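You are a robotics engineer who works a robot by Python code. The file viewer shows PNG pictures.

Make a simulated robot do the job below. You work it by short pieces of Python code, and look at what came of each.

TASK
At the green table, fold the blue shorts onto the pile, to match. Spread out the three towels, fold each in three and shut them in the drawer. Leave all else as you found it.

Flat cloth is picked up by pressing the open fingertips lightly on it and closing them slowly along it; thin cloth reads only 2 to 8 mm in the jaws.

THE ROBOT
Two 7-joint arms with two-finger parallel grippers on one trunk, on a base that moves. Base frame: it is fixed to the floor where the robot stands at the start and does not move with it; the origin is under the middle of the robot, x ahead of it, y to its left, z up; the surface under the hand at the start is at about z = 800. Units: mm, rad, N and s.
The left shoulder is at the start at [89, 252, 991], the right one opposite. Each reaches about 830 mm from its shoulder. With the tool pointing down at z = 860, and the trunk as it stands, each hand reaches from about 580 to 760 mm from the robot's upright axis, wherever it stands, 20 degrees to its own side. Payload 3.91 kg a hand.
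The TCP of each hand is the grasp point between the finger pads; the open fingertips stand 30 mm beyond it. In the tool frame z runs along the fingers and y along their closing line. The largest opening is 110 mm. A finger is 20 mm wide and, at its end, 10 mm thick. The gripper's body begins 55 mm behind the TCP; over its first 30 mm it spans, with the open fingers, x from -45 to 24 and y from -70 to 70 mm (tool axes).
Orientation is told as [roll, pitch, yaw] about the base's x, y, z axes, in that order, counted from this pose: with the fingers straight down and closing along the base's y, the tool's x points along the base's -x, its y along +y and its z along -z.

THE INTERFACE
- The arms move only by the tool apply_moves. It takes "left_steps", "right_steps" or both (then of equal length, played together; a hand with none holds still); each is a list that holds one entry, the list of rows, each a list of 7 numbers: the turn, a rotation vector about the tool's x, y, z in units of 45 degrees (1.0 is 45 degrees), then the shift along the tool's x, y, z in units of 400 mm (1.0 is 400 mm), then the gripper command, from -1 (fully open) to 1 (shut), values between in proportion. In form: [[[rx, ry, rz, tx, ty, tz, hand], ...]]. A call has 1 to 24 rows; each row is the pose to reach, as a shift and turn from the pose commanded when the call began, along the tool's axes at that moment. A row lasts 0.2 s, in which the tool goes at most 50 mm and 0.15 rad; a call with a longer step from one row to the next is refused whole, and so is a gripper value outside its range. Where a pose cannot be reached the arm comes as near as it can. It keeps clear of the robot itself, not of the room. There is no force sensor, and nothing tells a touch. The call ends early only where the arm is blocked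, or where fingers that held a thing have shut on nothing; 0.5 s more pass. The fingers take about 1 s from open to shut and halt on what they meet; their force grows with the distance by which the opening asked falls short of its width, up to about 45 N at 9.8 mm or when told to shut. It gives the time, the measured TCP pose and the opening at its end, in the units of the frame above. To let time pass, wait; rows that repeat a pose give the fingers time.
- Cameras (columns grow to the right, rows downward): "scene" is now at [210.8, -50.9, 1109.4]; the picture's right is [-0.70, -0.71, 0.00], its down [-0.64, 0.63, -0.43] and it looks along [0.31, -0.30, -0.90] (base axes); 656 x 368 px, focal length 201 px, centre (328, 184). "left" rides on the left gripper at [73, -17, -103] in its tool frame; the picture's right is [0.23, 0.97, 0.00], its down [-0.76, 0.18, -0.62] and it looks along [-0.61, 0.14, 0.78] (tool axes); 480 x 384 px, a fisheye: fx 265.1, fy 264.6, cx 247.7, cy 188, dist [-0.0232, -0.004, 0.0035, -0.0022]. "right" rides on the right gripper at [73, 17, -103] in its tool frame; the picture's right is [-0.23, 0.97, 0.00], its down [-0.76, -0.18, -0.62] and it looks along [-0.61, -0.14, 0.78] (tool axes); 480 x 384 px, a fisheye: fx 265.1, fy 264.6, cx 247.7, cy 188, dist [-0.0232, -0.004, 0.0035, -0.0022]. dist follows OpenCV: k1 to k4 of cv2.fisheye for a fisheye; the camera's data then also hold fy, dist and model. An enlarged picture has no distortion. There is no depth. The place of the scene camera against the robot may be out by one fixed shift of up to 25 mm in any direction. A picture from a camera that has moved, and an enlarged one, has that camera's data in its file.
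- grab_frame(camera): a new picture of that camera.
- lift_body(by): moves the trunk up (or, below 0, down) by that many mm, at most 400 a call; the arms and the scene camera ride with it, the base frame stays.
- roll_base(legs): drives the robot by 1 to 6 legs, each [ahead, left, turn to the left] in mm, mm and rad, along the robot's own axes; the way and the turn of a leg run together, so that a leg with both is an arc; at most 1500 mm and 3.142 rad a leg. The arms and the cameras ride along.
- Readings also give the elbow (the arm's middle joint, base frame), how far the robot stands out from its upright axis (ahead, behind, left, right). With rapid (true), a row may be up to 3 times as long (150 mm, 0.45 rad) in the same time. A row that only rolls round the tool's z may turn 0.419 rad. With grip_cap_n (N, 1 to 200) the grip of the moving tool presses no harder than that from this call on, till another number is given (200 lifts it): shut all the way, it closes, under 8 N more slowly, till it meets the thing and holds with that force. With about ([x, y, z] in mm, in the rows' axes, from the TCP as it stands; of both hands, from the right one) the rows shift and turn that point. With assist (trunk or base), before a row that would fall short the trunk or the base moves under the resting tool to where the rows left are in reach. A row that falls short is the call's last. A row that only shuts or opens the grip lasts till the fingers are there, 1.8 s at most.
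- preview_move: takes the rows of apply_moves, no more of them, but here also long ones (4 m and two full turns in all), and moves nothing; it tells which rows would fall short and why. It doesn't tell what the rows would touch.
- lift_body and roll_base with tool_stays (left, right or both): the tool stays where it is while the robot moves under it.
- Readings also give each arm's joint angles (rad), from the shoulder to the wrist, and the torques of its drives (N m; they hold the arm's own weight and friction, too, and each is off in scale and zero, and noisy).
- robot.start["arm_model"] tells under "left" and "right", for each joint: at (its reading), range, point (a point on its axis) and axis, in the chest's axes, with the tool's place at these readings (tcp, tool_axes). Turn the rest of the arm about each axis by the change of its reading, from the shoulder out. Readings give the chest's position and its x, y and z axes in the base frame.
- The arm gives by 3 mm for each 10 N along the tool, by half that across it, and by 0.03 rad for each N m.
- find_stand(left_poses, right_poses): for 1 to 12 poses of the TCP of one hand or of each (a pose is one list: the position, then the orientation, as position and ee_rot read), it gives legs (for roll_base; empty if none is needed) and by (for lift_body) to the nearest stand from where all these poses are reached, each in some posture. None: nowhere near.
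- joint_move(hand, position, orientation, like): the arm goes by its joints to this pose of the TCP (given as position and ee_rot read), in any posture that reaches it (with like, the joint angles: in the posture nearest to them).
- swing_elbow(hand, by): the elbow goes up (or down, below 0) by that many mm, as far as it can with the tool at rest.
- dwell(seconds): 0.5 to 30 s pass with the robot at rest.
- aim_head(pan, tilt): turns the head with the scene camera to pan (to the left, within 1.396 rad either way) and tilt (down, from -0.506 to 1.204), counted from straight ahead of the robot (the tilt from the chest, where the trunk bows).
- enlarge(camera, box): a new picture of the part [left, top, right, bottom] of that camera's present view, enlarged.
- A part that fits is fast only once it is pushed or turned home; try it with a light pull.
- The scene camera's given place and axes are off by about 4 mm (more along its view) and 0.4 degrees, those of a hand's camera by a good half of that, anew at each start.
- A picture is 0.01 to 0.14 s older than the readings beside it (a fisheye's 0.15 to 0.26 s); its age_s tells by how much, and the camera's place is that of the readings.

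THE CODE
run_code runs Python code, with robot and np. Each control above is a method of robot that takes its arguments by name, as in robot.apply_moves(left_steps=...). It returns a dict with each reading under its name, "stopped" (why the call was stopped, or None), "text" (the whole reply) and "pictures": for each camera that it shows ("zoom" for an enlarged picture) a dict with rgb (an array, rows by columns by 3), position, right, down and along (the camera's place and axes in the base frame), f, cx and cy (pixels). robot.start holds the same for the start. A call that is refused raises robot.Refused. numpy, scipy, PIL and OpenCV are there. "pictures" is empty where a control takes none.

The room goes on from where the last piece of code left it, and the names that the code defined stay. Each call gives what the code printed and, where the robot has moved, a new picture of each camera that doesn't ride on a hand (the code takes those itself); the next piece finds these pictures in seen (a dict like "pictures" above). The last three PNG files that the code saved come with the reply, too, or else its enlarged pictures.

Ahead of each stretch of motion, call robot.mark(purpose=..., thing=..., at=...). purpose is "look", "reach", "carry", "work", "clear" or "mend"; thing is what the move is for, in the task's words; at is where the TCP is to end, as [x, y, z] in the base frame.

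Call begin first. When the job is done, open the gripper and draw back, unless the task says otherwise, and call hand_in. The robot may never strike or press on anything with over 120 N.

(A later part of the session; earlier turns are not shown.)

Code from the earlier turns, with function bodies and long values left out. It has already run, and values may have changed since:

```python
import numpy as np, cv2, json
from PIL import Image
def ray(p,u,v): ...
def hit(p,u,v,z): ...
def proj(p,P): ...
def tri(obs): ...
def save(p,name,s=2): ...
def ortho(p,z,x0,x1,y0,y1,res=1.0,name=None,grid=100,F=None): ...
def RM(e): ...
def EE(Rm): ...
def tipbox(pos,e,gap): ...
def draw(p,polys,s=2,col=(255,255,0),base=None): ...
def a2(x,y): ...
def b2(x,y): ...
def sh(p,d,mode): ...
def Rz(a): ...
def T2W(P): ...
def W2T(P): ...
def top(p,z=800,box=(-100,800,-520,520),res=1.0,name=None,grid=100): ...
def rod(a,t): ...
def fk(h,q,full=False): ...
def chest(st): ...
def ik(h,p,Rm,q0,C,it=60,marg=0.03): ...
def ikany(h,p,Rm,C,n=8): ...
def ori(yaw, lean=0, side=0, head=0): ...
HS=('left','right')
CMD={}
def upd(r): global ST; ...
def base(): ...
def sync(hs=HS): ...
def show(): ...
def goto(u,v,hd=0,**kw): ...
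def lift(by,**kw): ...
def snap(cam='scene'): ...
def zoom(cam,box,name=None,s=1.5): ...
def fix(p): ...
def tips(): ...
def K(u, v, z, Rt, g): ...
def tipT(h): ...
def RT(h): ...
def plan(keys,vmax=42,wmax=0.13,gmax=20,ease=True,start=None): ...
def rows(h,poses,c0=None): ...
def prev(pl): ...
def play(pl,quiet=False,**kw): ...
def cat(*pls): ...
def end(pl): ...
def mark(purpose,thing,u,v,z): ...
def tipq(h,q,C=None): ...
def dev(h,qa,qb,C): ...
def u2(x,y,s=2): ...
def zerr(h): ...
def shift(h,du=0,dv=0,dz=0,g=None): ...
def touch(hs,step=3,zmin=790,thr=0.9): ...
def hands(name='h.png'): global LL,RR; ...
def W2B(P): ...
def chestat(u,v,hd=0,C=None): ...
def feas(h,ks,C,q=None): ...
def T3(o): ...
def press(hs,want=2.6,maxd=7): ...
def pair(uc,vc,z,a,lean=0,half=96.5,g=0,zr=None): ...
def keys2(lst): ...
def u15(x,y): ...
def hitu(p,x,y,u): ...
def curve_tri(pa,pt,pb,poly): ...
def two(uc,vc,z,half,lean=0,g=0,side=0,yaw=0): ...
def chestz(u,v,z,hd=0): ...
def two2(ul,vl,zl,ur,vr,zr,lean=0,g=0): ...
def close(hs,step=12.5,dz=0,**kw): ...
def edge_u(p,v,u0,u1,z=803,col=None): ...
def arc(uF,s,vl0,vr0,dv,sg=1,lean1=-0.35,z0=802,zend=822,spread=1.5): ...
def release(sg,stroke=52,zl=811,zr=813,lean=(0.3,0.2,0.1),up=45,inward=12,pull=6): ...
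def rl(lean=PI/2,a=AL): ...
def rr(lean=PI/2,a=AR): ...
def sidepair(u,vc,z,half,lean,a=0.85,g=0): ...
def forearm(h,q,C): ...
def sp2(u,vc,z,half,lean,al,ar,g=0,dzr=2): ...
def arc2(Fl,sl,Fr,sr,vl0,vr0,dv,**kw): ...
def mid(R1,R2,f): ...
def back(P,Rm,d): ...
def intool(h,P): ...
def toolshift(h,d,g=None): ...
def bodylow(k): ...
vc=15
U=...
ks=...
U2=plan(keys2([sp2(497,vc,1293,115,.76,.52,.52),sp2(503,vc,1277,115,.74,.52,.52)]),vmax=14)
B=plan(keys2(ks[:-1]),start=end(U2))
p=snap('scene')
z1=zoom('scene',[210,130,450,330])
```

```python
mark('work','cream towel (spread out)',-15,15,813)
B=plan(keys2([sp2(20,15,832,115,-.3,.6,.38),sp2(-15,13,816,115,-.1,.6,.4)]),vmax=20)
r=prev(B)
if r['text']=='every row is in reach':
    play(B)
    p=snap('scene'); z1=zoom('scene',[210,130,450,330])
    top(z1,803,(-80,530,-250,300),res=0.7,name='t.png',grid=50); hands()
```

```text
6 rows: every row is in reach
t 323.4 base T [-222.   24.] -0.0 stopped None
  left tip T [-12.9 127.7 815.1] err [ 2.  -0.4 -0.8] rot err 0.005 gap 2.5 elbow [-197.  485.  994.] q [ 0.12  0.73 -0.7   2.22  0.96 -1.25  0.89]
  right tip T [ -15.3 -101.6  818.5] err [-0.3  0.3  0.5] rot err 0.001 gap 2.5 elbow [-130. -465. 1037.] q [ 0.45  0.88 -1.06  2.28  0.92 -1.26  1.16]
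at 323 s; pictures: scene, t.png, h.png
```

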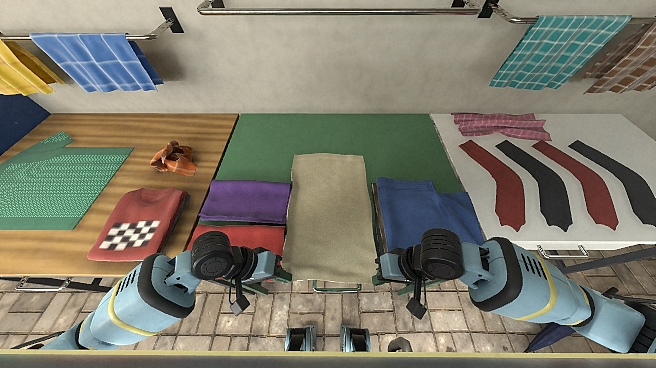

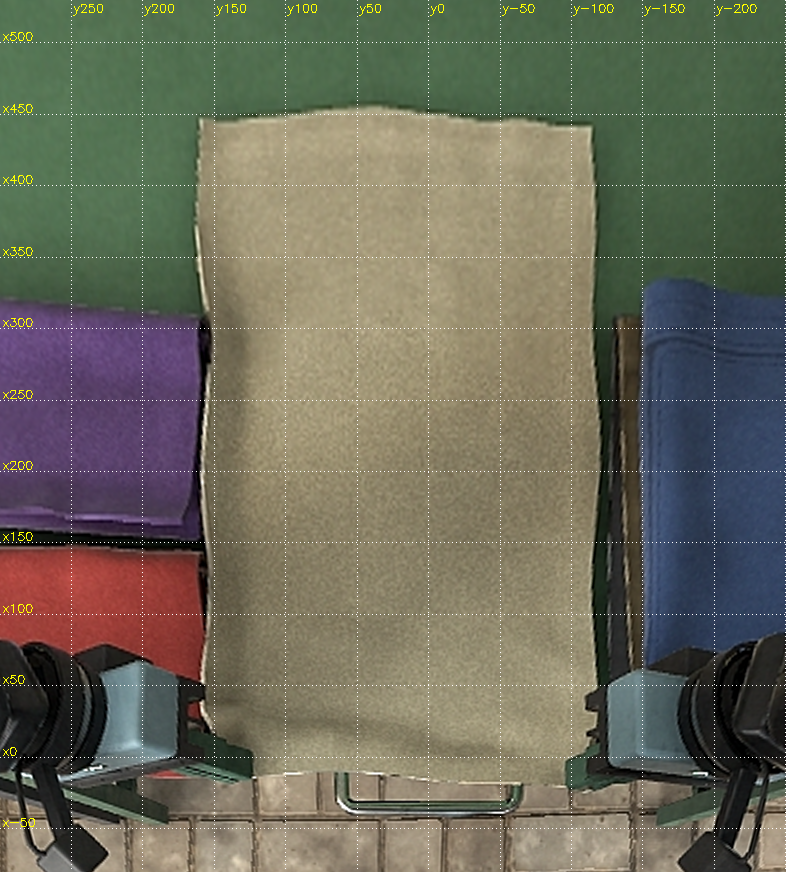

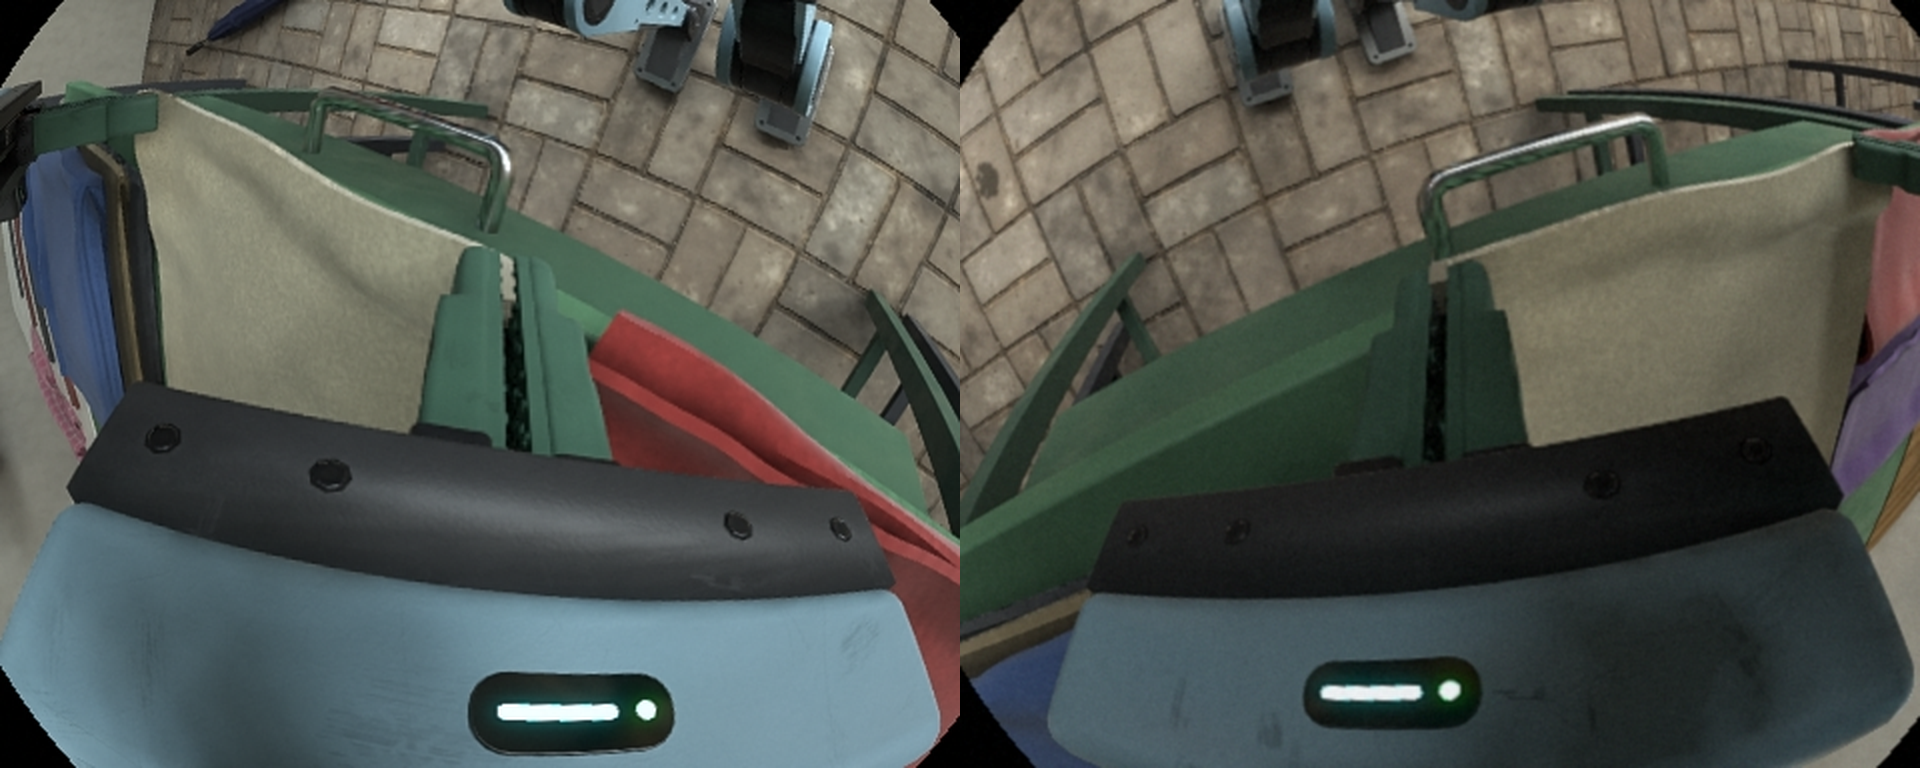

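```python
mark('clear','cream towel',-30,13,850)
A=plan(keys2([sp2(-19,13,813,115,-.08,.6,.4),sp2(-22,13,813,115,-.08,.6,.4,g=24),sp2(-32,13,826,121,-.08,.55,.38,g=28)]),vmax=14,gmax=12)
B=plan(keys2([(K(-15,140,856,ori(-0.25,-.05,-.42),34),K(-15,-110,860,ori(0.25,-.05,.3),34)),(K(120,122,870,ori(-1.0,0,-.12),60),K(120,-86,872,ori(1.0,0,.1),60)),two2(240,110,838,240,-72,840,0,80),two2(260,110,815,260,-72,817,0,80)]),start=end(A),wmax=0.145)
C=plan(keys2([two2(260,110,800,260,-72,802.5,0,80)]),start=end(B),vmax=12)
r=prev(cat(A,B,C))
if r['text']=='every row is in reach':
    play(A,quiet=True); mark('reach','cream towel (to slide it onto the table)',260,19,800); play(cat(B,C))
    p=snap('scene'); z1=zoom('scene',[210,130,450,330])
    top(z1,803,(-80,530,-250,300),res=0.7,name='t.png',grid=50)
```

```text
21 rows: every row is in reach
t 328.8 base T [-222.   24.] -0.0 stopped None
  left tip T [262.  110.3 800.8] err [1.9 0.3 0.8] rot err 0.003 gap 78.0 elbow [  51.  333. 1058.] q [ 1.04  0.25 -1.2   1.24  0.9  -1.51 -0.68]
  right tip T [259.7 -71.3 803.9] err [-0.3  0.7  1.4] rot err 0.008 gap 77.5 elbow [  61. -301. 1081.] q [ 1.13  0.31 -1.35  1.28  1.03 -1.43 -0.64]
at 329 s; pictures: scene, t.png
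```

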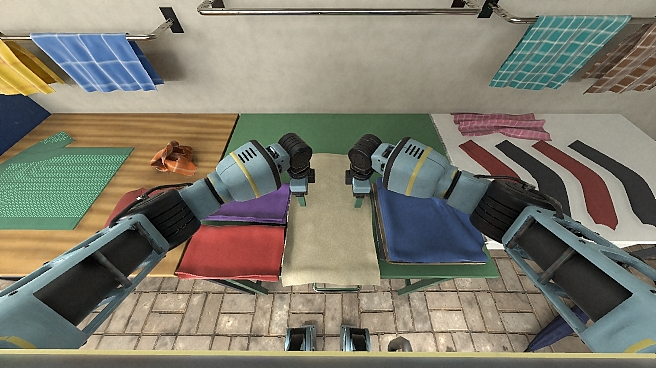

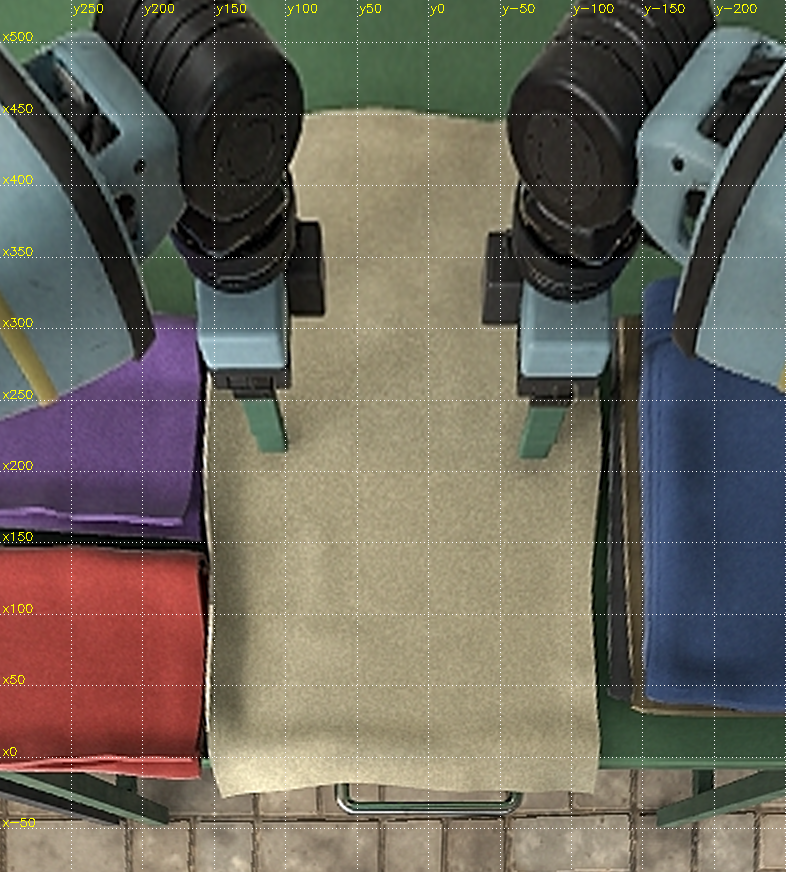

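```python
mark('work','cream towel (spread out)',298,13,800)
press(HS,1.7)
play(plan({h:[shift(h,du=14,dv=-6),shift(h,du=39,dv=-7)] for h in HS},vmax=16),quiet=True)
mark('reach','cream towel (near corners)',26,15,800)
A=plan(keys2([two2(297,104,822,297,-80,825,0,80),two2(200,115,850,200,-86,853,0,56),two2(26,128,848,26,-96,851,0,36)]))
r=prev(A)
if r['text']=='every row is in reach':
    play(A)
    p=snap('scene'); z1=zoom('scene',[210,130,450,330])
    top(z1,803,(-50,560,-250,300),res=0.7,name='t.png',grid=50); hands()
    a=top(LL,802,(-30,200,40,260),res=0.4,name='a.png',grid=20); b=top(RR,804,(-30,200,-200,20),res=0.4,name='b.png',grid=20)
    Image.fromarray(np.hstack([np.array(Image.open('a.png')),np.array(Image.open('b.png'))])).save('ab.png')
    top(z1,803,(-50,560,-250,300),res=0.7,name='t.png',grid=50); hands()
```

```text
press {'left': (np.float64(799.1), np.float64(0.7)), 'right': (np.float64(802.5), np.float64(1.4))}
press {'left': (np.float64(798.1), np.float64(1.6)), 'right': (np.float64(802.5), np.float64(1.5))}
9 rows: every row is in reach
t 333.7 base T [-222.   24.] -0.0 stopped None
  left tip T [ 28.1 127.1 847.8] err [ 1.9 -1.  -0.2] rot err 0.007 gap 37.0 elbow [ -29.  427. 1020.] q [ 0.78  0.55 -1.29  2.22  0.78 -1.8  -0.12]
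  right tip T [ 25.5 -95.6 851.6] err [-0.4  0.4  0.6] rot err 0.002 gap 37.8 elbow [  -5. -402. 1062.] q [ 0.96  0.65 -1.46  2.26  0.88 -1.66 -0.03]
at 334 s; pictures: scene, ab.png, t.png, h.png
```

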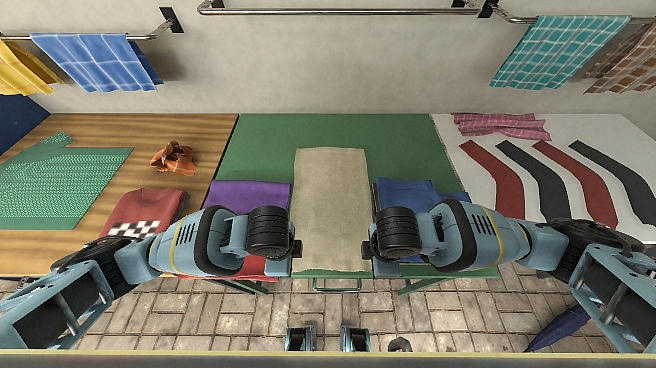

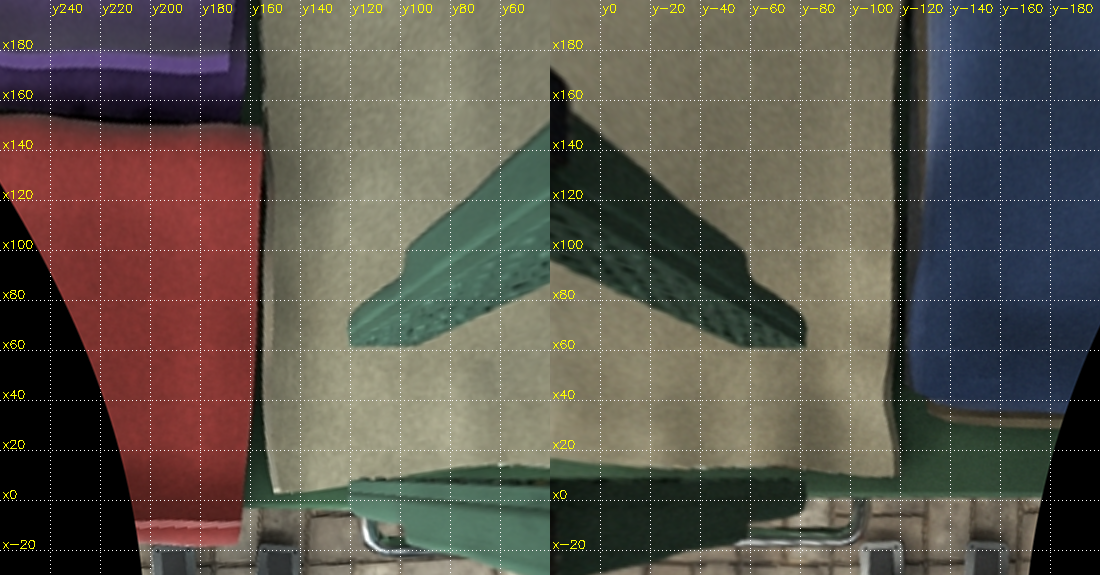

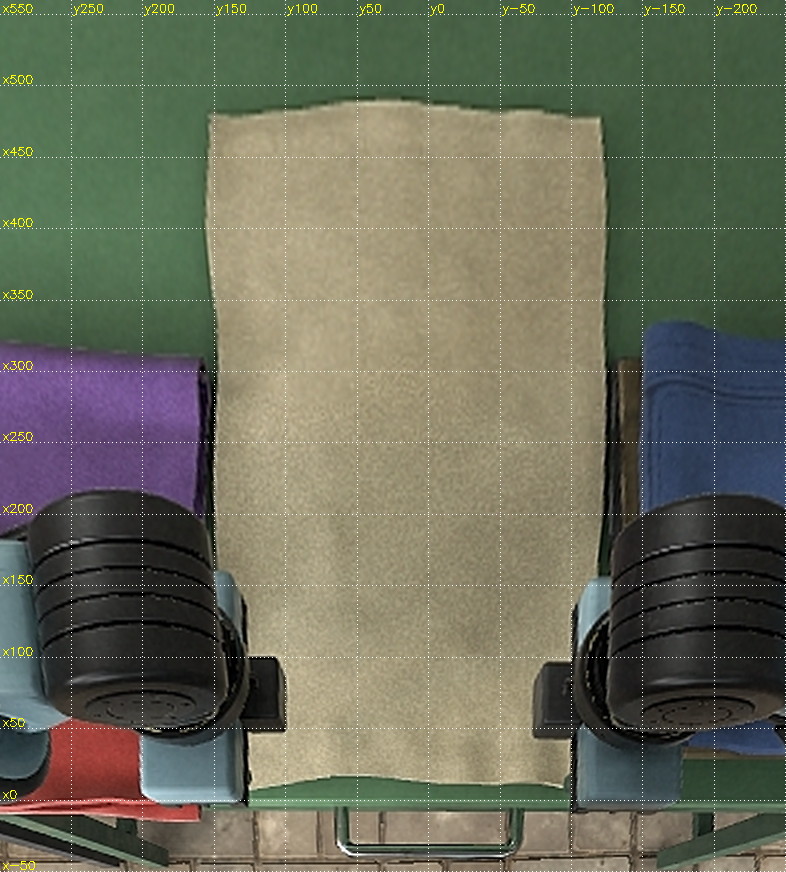

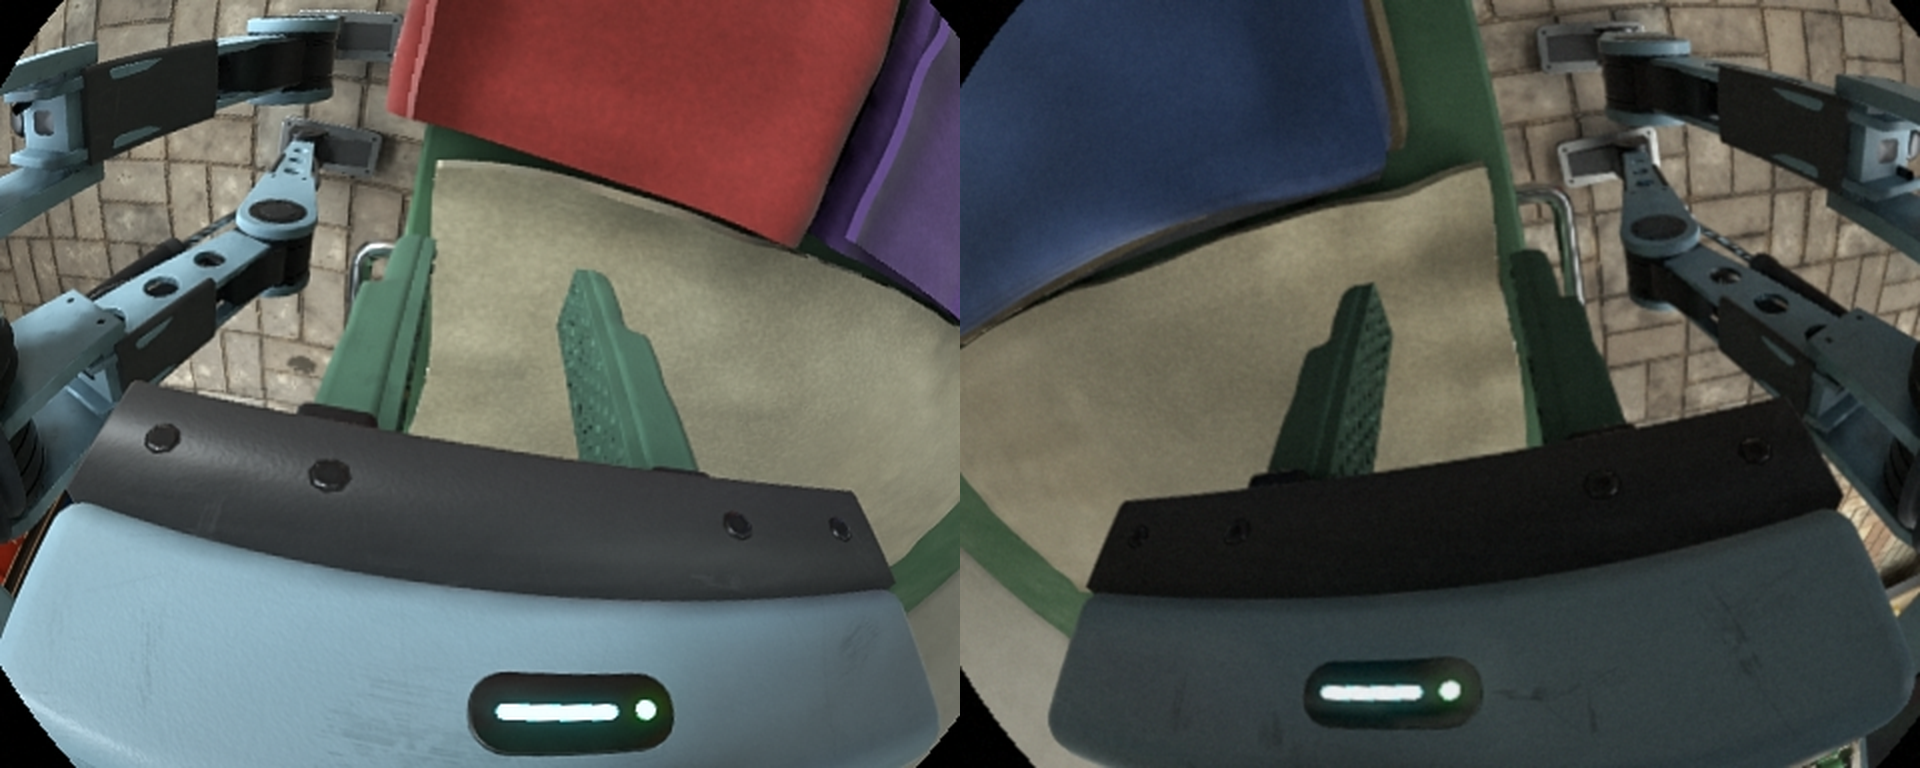

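```python
pl=plan(keys2([two2(22,129,820,26,-94,822,0,36),two2(21,129,799,26,-94,802,0,36)]),vmax=20)
play(pl,quiet=True); press(HS,2.2); close(HS)
p=snap('scene'); z1=zoom('scene',[210,130,450,330])
top(z1,803,(-50,560,-250,300),res=0.7,name='t.png',grid=50); hands()
```

```text
t 345.9 base T [-222.   24.] -0.0 stopped None
  left tip T [ 23.9 128.5 800.8] err [ 2.6 -0.3  1.8] rot err 0.011 gap 5.0 elbow [ -47.  431. 1010.] q [ 0.72  0.56 -1.34  2.13  0.68 -1.67 -0.16]
  right tip T [ 25.9 -93.5 803.5] err [-0.2  0.4  1.5] rot err 0.006 gap 5.2 elbow [ -18. -399. 1047.] q [ 0.89  0.63 -1.51  2.15  0.78 -1.56 -0.07]
at 346 s; pictures: scene, t.png, h.png
```

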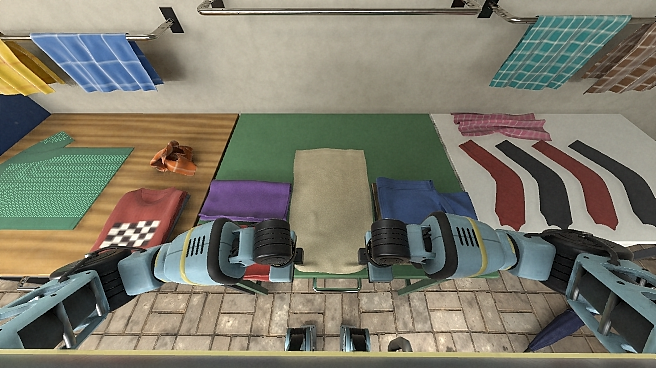

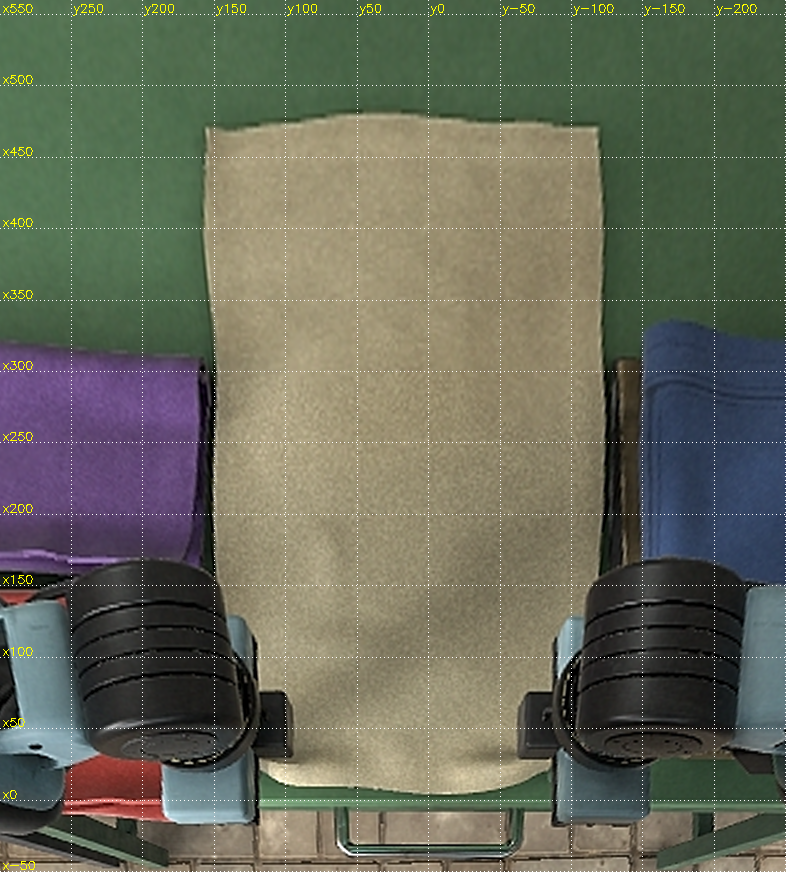

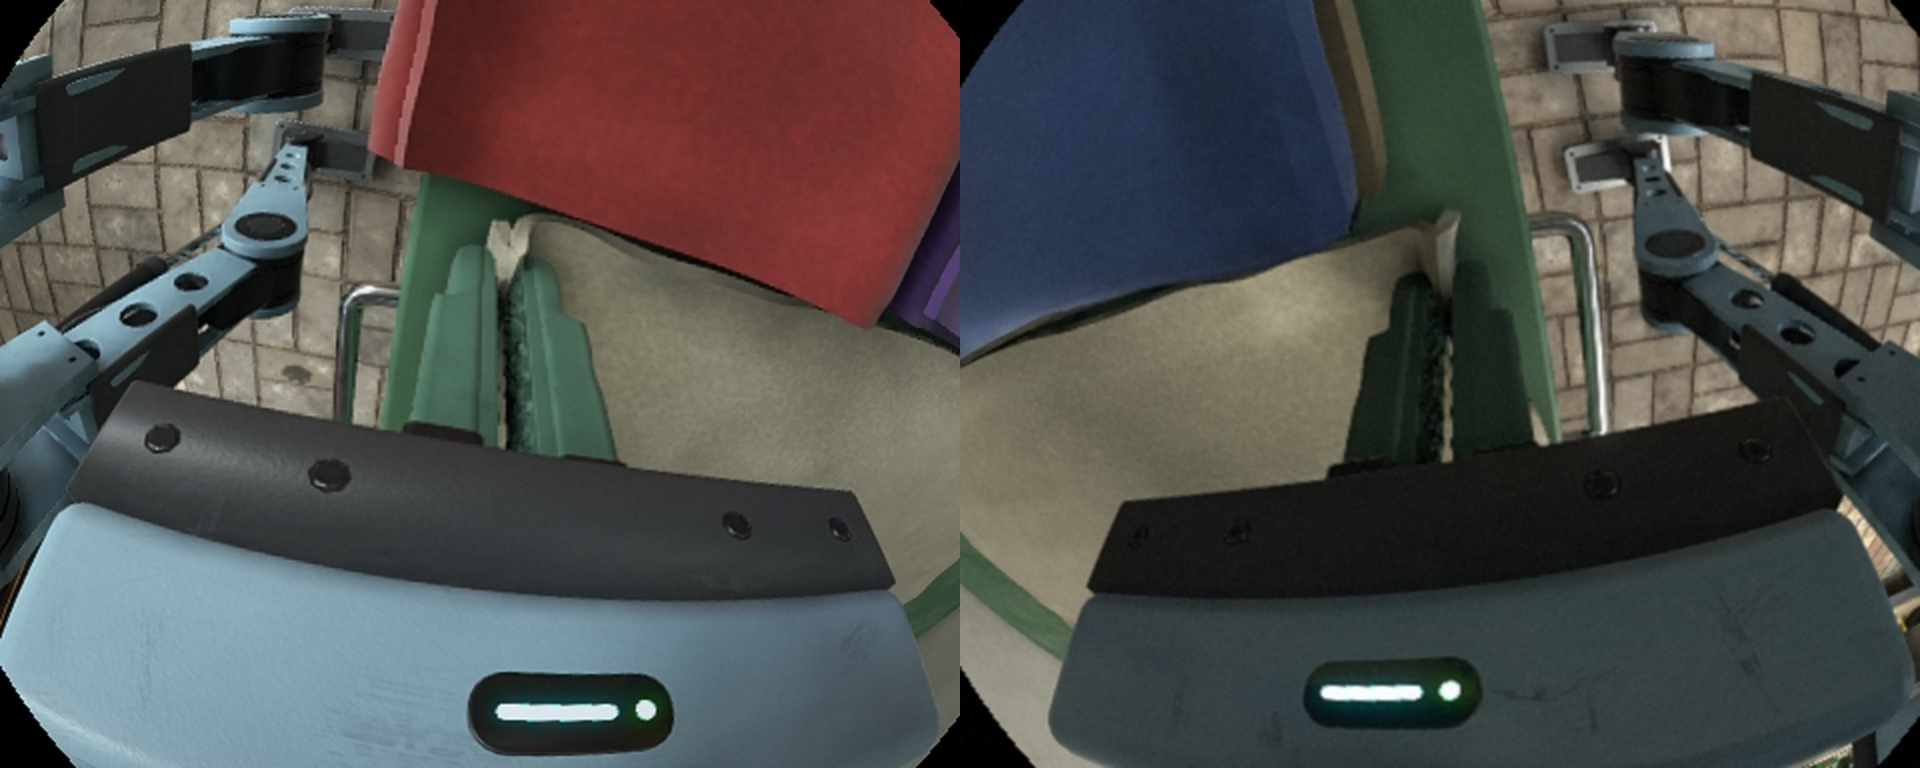

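```python
mark('work','cream towel (first fold)',263,16,822)
pl=plan(keys2(arc(150,125,129,-94,-1)),vmax=30)
r=prev(pl)
if r['text']=='every row is in reach':
    play(pl)
    p=snap('scene'); z1=zoom('scene',[210,130,450,330])
    top(z1,808,(-50,560,-250,300),res=0.7,name='t.png',grid=50); hands()
```

```text
14 rows: every row is in reach
t 349.2 base T [-222.   25.] -0.0 stopped None
  left tip T [264.9 129.  822.7] err [ 1.7 -0.5  0.7] rot err 0.007 gap 4.8 elbow [  87.  289. 1109.] q [ 1.25  0.12 -1.35  0.78  1.33 -1.63 -0.93]
  right tip T [262.6 -96.  824.7] err [-0.5  0.4  0.7] rot err 0.004 gap 5.0 elbow [  86. -258. 1110.] q [ 1.25  0.18 -1.36  0.85  1.36 -1.63 -0.92]
at 349 s; pictures: scene, t.png, h.png
```

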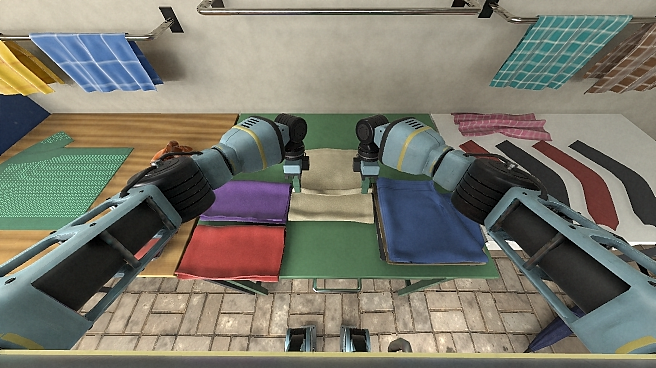

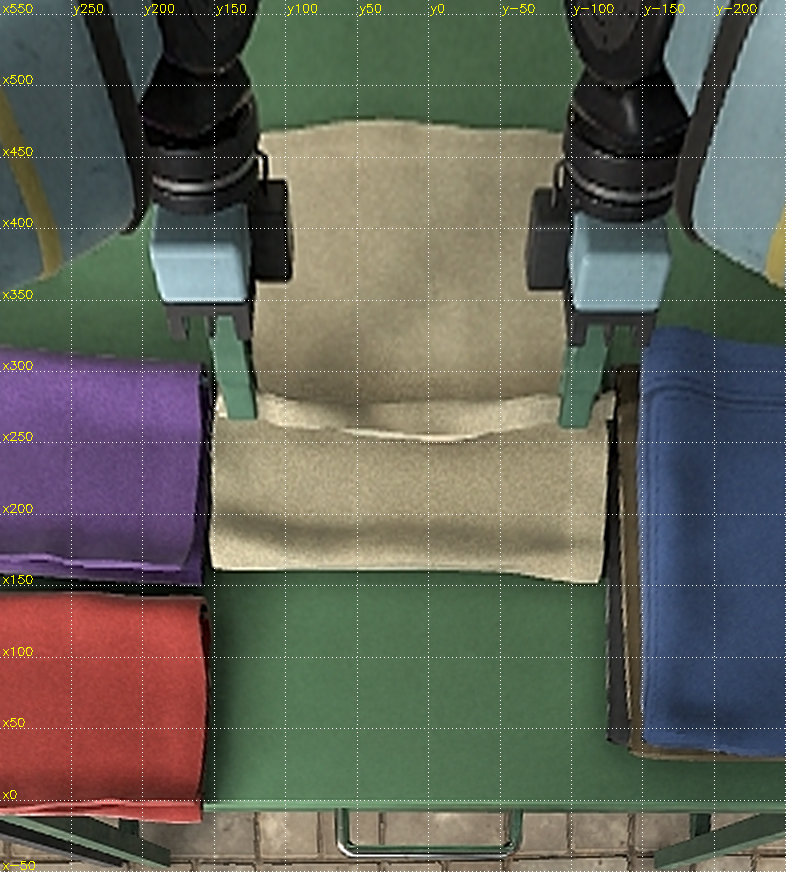

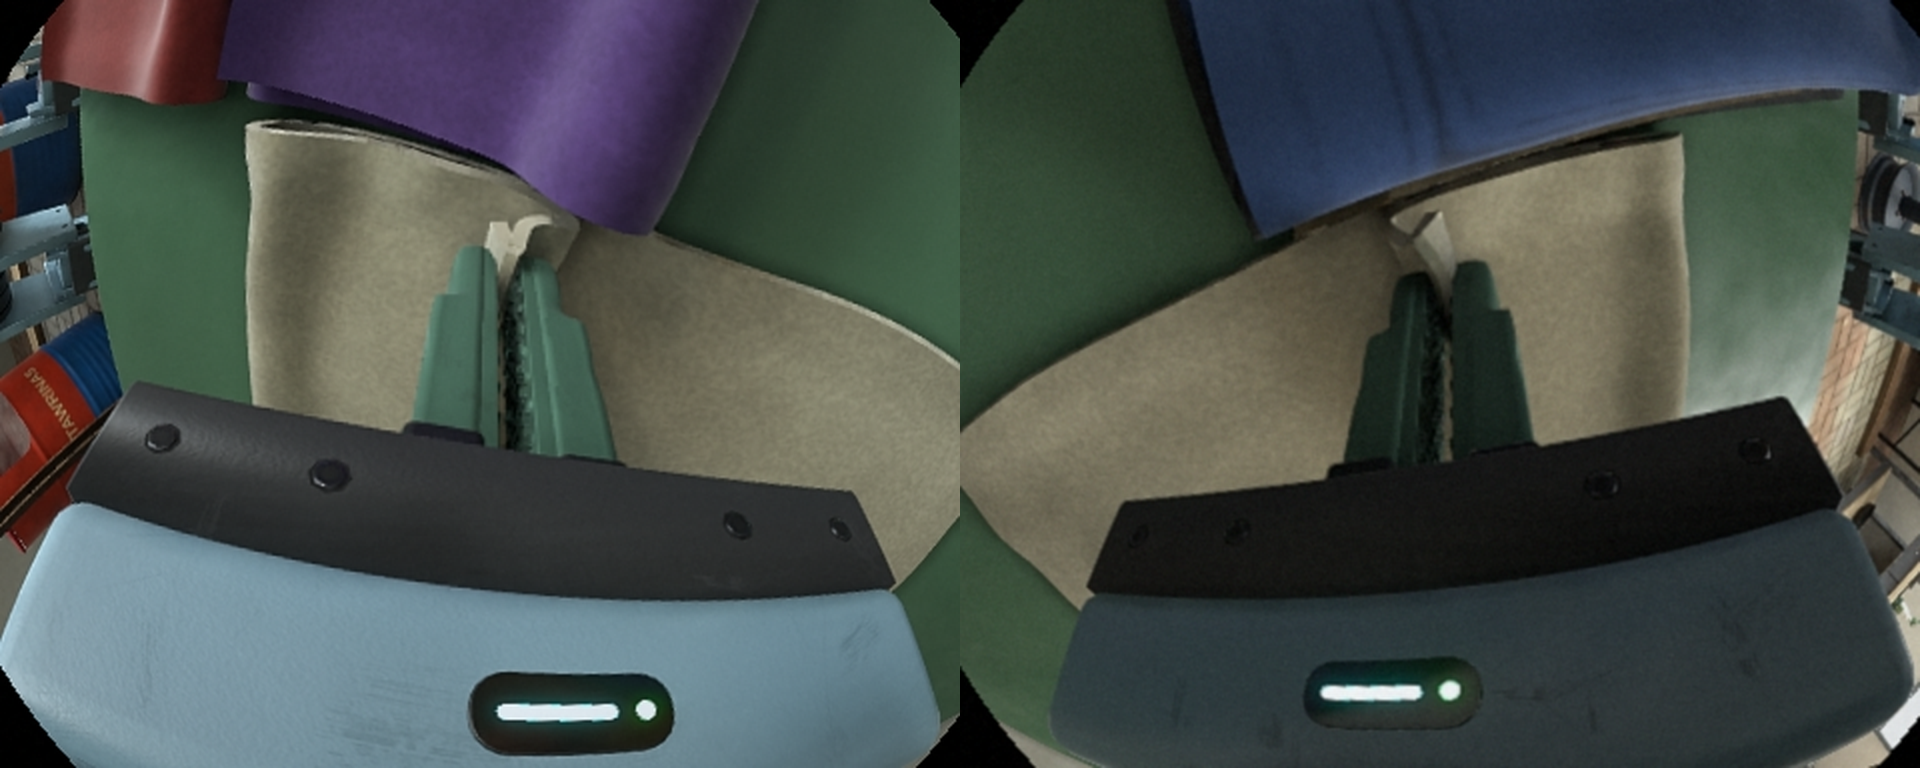

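```python
mark('clear','cream towel',331,16,858)
pl=release(+1,pull=3,inward=20,zl=811.5,zr=814)
r=prev(pl)
if r['text']=='every row is in reach':
    play(pl)
    p=snap('scene'); z1=zoom('scene',[210,130,450,330])
    top(z1,808,(-50,560,-250,300),res=0.7,name='t.png',grid=50); hands()
```

```text
9 rows: every row is in reach
t 351.5 base T [-222.   24.] -0.0 stopped None
  left tip T [332.3 109.4 857.2] err [ 2.2 -0.2  0.7] rot err 0.004 gap 35.8 elbow [  96.  301. 1131.] q [ 1.32  0.16 -1.39  0.94  1.18 -1.43 -0.8 ]
  right tip T [330.4 -76.  859.9] err [0.5 0.5 0.9] rot err 0.003 gap 35.5 elbow [  95. -267. 1133.] q [ 1.33  0.21 -1.4   1.    1.2  -1.43 -0.8 ]
at 351 s; pictures: scene, t.png, h.png
```

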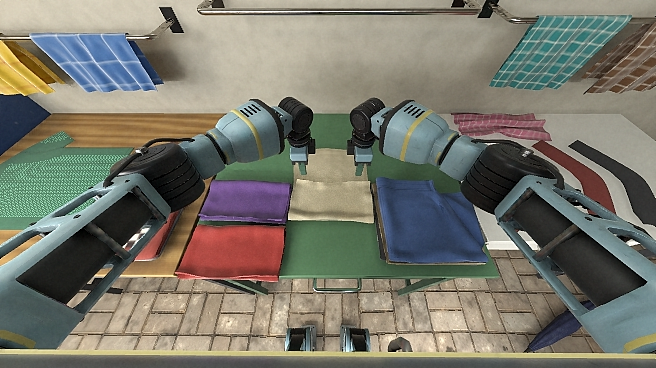

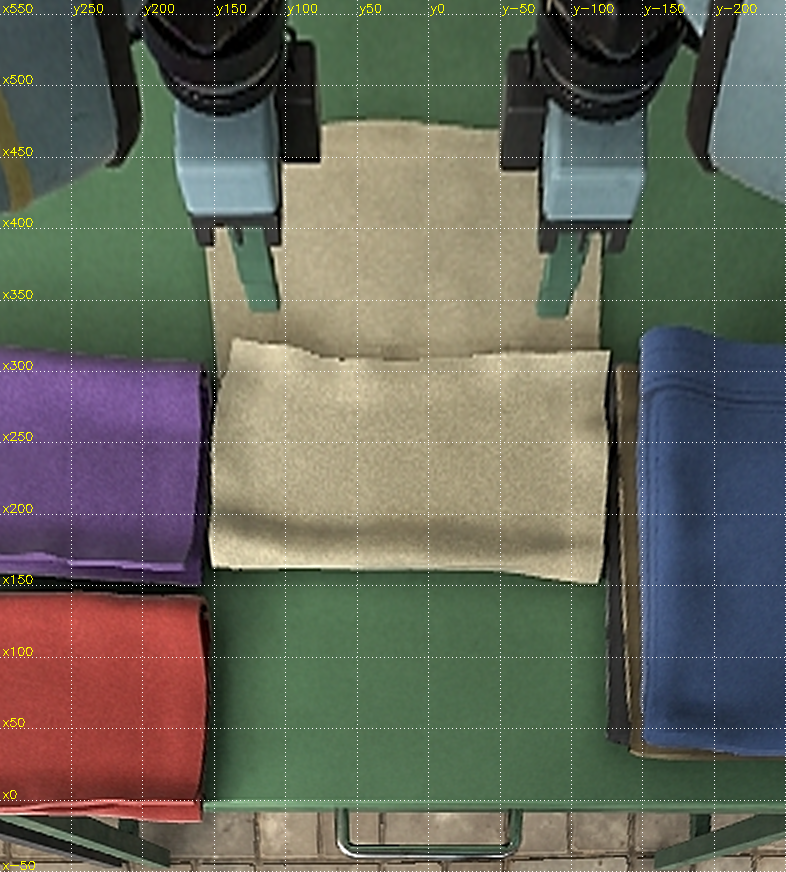

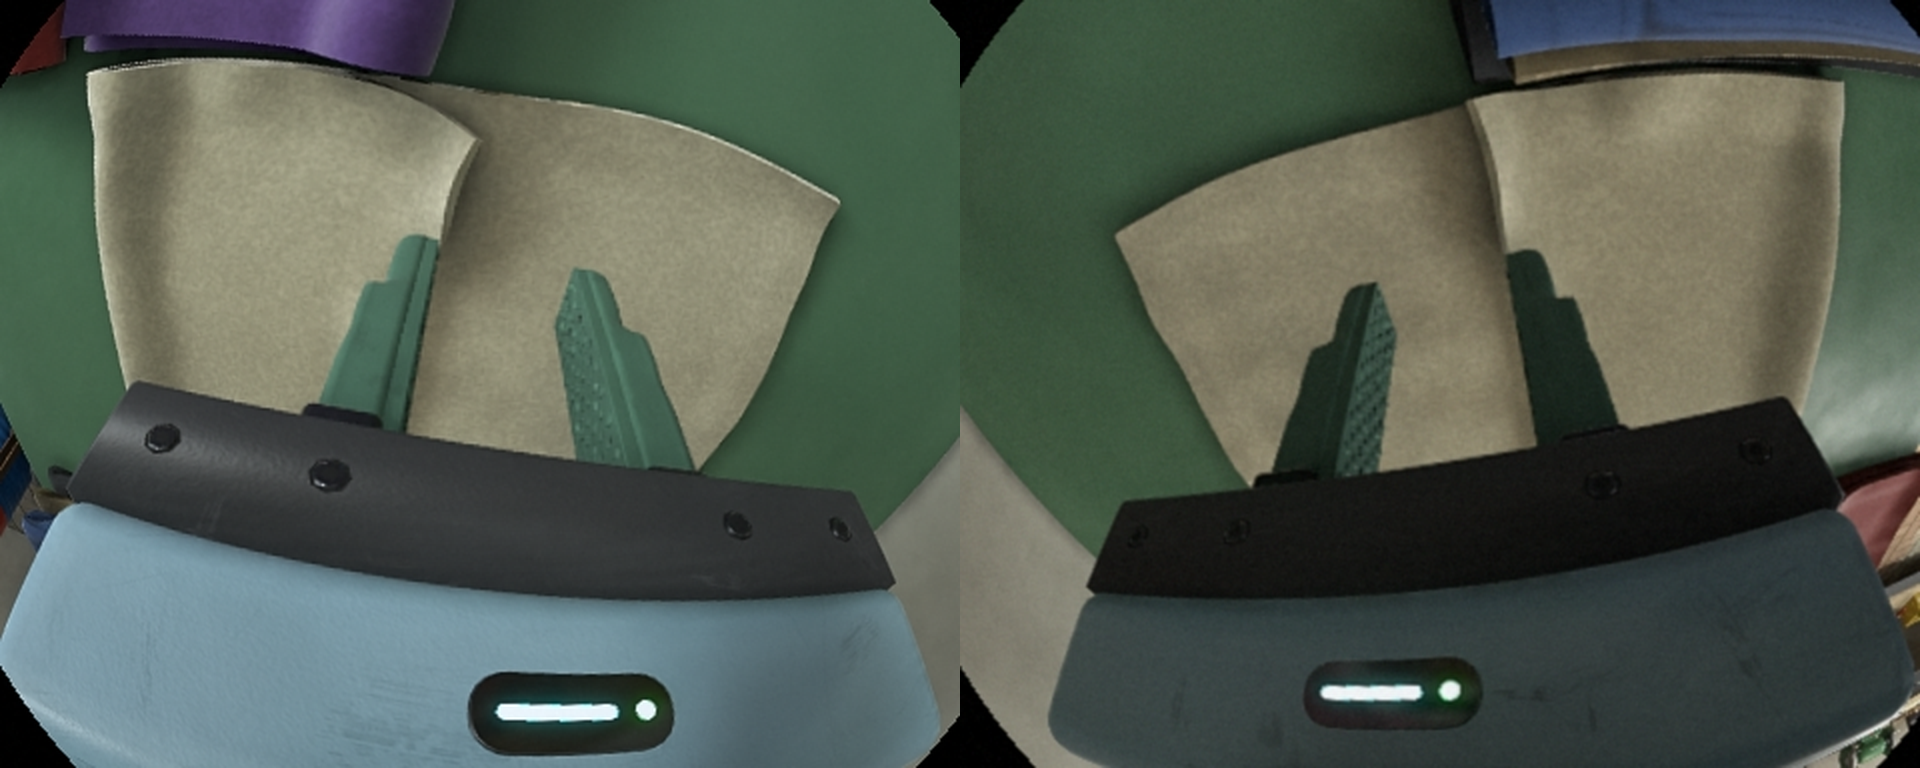

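```python
EL=[W2T(hit(LL,*u2(x,y),803)) for x,y in [(839,203),(819,245),(797,300)]]; print(np.round(EL))
ER=[W2T(hit(RR,*u2(x-960,y),805)) for x,y in [(1115,235),(1134,282),(1155,328)]]; print(np.round(ER))
vl=EL[0][1]-24; vr=ER[0][1]+23
ul=np.interp(-vl,[-e[1] for e in EL],[e[0] for e in EL])-15; ur=np.interp(vr,[e[1] for e in ER],[e[0] for e in ER])-15
print(ul,vl,ur,vr)
mark('reach','cream towel (far corners)',(ul+ur)/2,(vl+vr)/2,800)
lift(-166,tool_stays='both'); sync(); CMD['left'][2]=CMD['right'][2]=36.
pl=plan(keys2([two2(ul-34,vl-3,848,ur-34,vr+3,850,0,36),two2(ul-2,vl,822,ur-2,vr,824,0,36),two2(ul,vl,799.5,ur,vr,802,0,36)]),vmax=28)
r=prev(pl)
if r['text']=='every row is in reach' and 445<ul<468 and 445<ur<468:
    play(pl,quiet=True); press(HS,2.2); close(HS)
    p=snap('scene'); z1=zoom('scene',[200,100,470,300])
    top(z1,808,(100,560,-250,300),res=0.7,name='t.png',grid=50); hands()
```

```text
[[471. 163. 803.]
 [471. 141. 803.]
 [474. 112. 803.]]
[[ 475. -115.  805.]
 [ 477.  -90.  805.]
 [ 479.  -65.  805.]]
456.07219599202284 138.8040857676873 461.96823983987633 -91.75614698306227
chest [190.9, -138.4, 1090.8] [0.8025, -0.2988, -0.5165] None
8 rows: every row is in reach
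press {'left': (np.float64(797.6), np.float64(1.8)), 'right': (np.float64(800.9), np.float64(1.8))}
t 363.3 base T [-222.   24.] -0.0 stopped None
  left tip T [455.1 139.1 799.1] err [-1.   0.3  1.5] rot err 0.003 gap 4.0 elbow [ 182.  281. 1021.] q [ 1.92  0.1  -1.27  0.7   1.23 -1.6  -1.  ]
  right tip T [461.3 -91.7 802.8] err [-0.7  0.1  1.9] rot err 0.004 gap 4.8 elbow [ 183. -223. 1026.] q [ 1.93  0.08 -1.27  0.64  1.24 -1.59 -1.03]
at 363 s; pictures: scene, t.png, h.png
```

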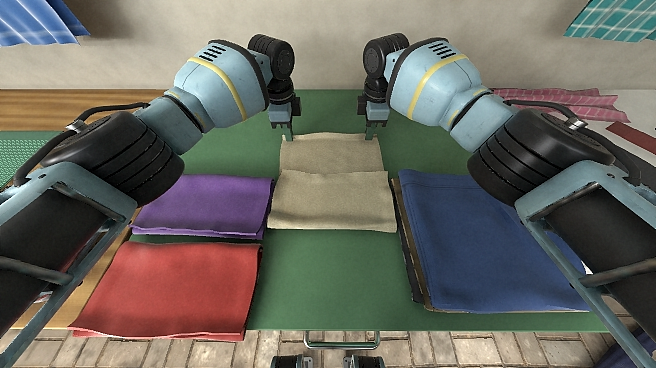

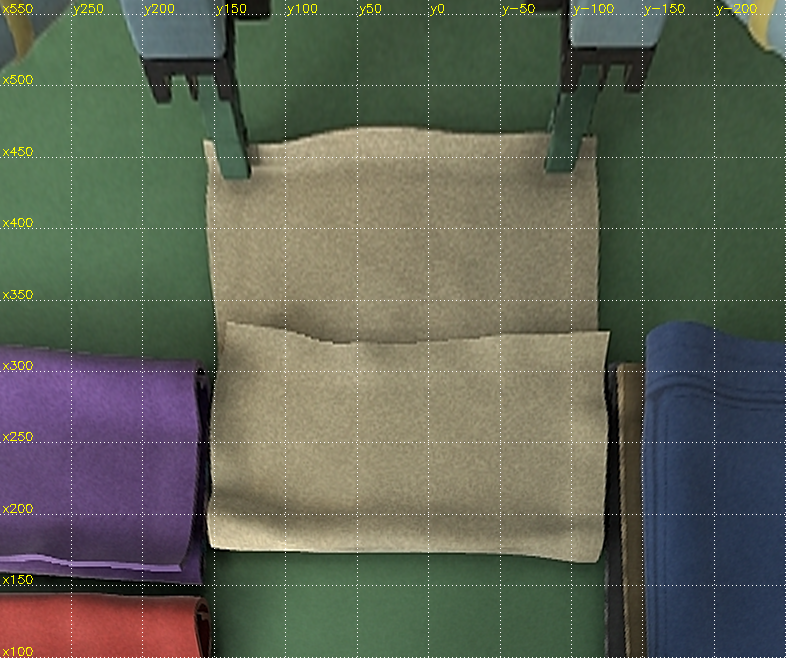

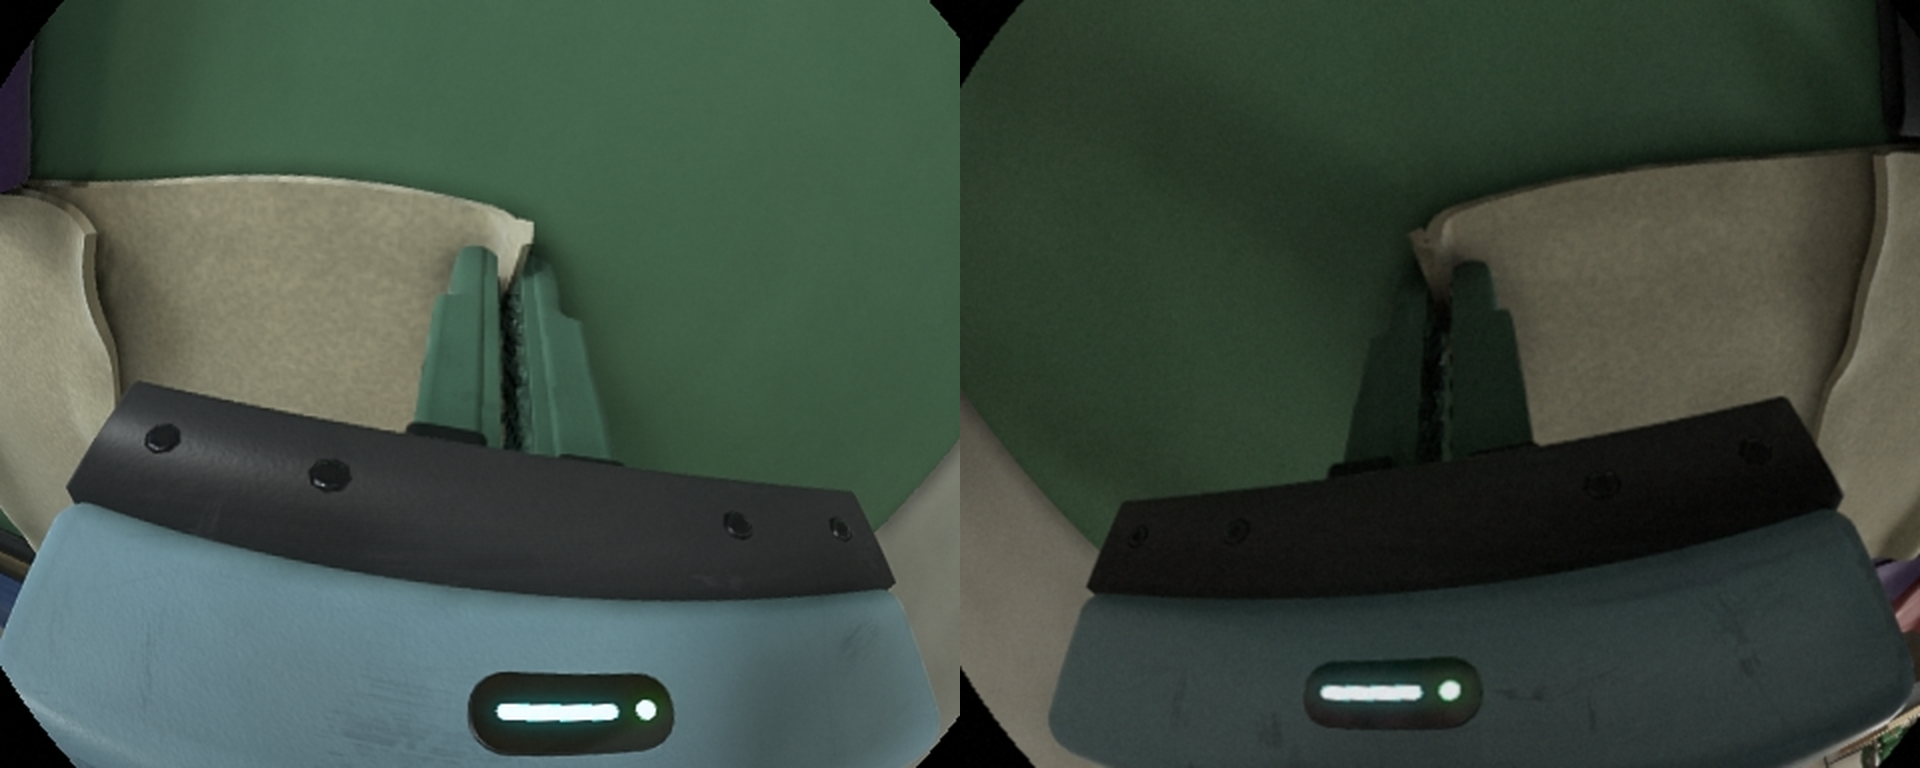

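```python
mark('work','cream towel (second fold)',211,19,827)
pl=plan(keys2(arc2(329,126,328,132,139,-92,-4,sg=-1,lean1=0.35,zend=827)),vmax=30)
r=prev(pl)
if r['text']=='every row is in reach':
    play(pl)
    p=snap('scene'); z1=zoom('scene',[200,100,470,300])
    top(z1,812,(100,560,-250,300),res=0.7,name='t.png',grid=50); hands()
```

```text
14 rows: every row is in reach
t 366.6 base T [-222.   24.] -0.0 stopped None
  left tip T [214.7 136.2 825.7] err [-0.2 -0.2 -1.3] rot err 0.003 gap 4.0 elbow [ 132.  443. 1001.] q [ 1.84  0.61 -1.44  2.28  1.02 -1.7   0.03]
  right tip T [207.5 -98.2 828.1] err [-0.4 -0.8 -0.9] rot err 0.007 gap 4.8 elbow [ 122. -405.  991.] q [ 1.78  0.65 -1.38  2.32  1.02 -1.74  0.  ]
at 367 s; pictures: scene, t.png, h.png
```

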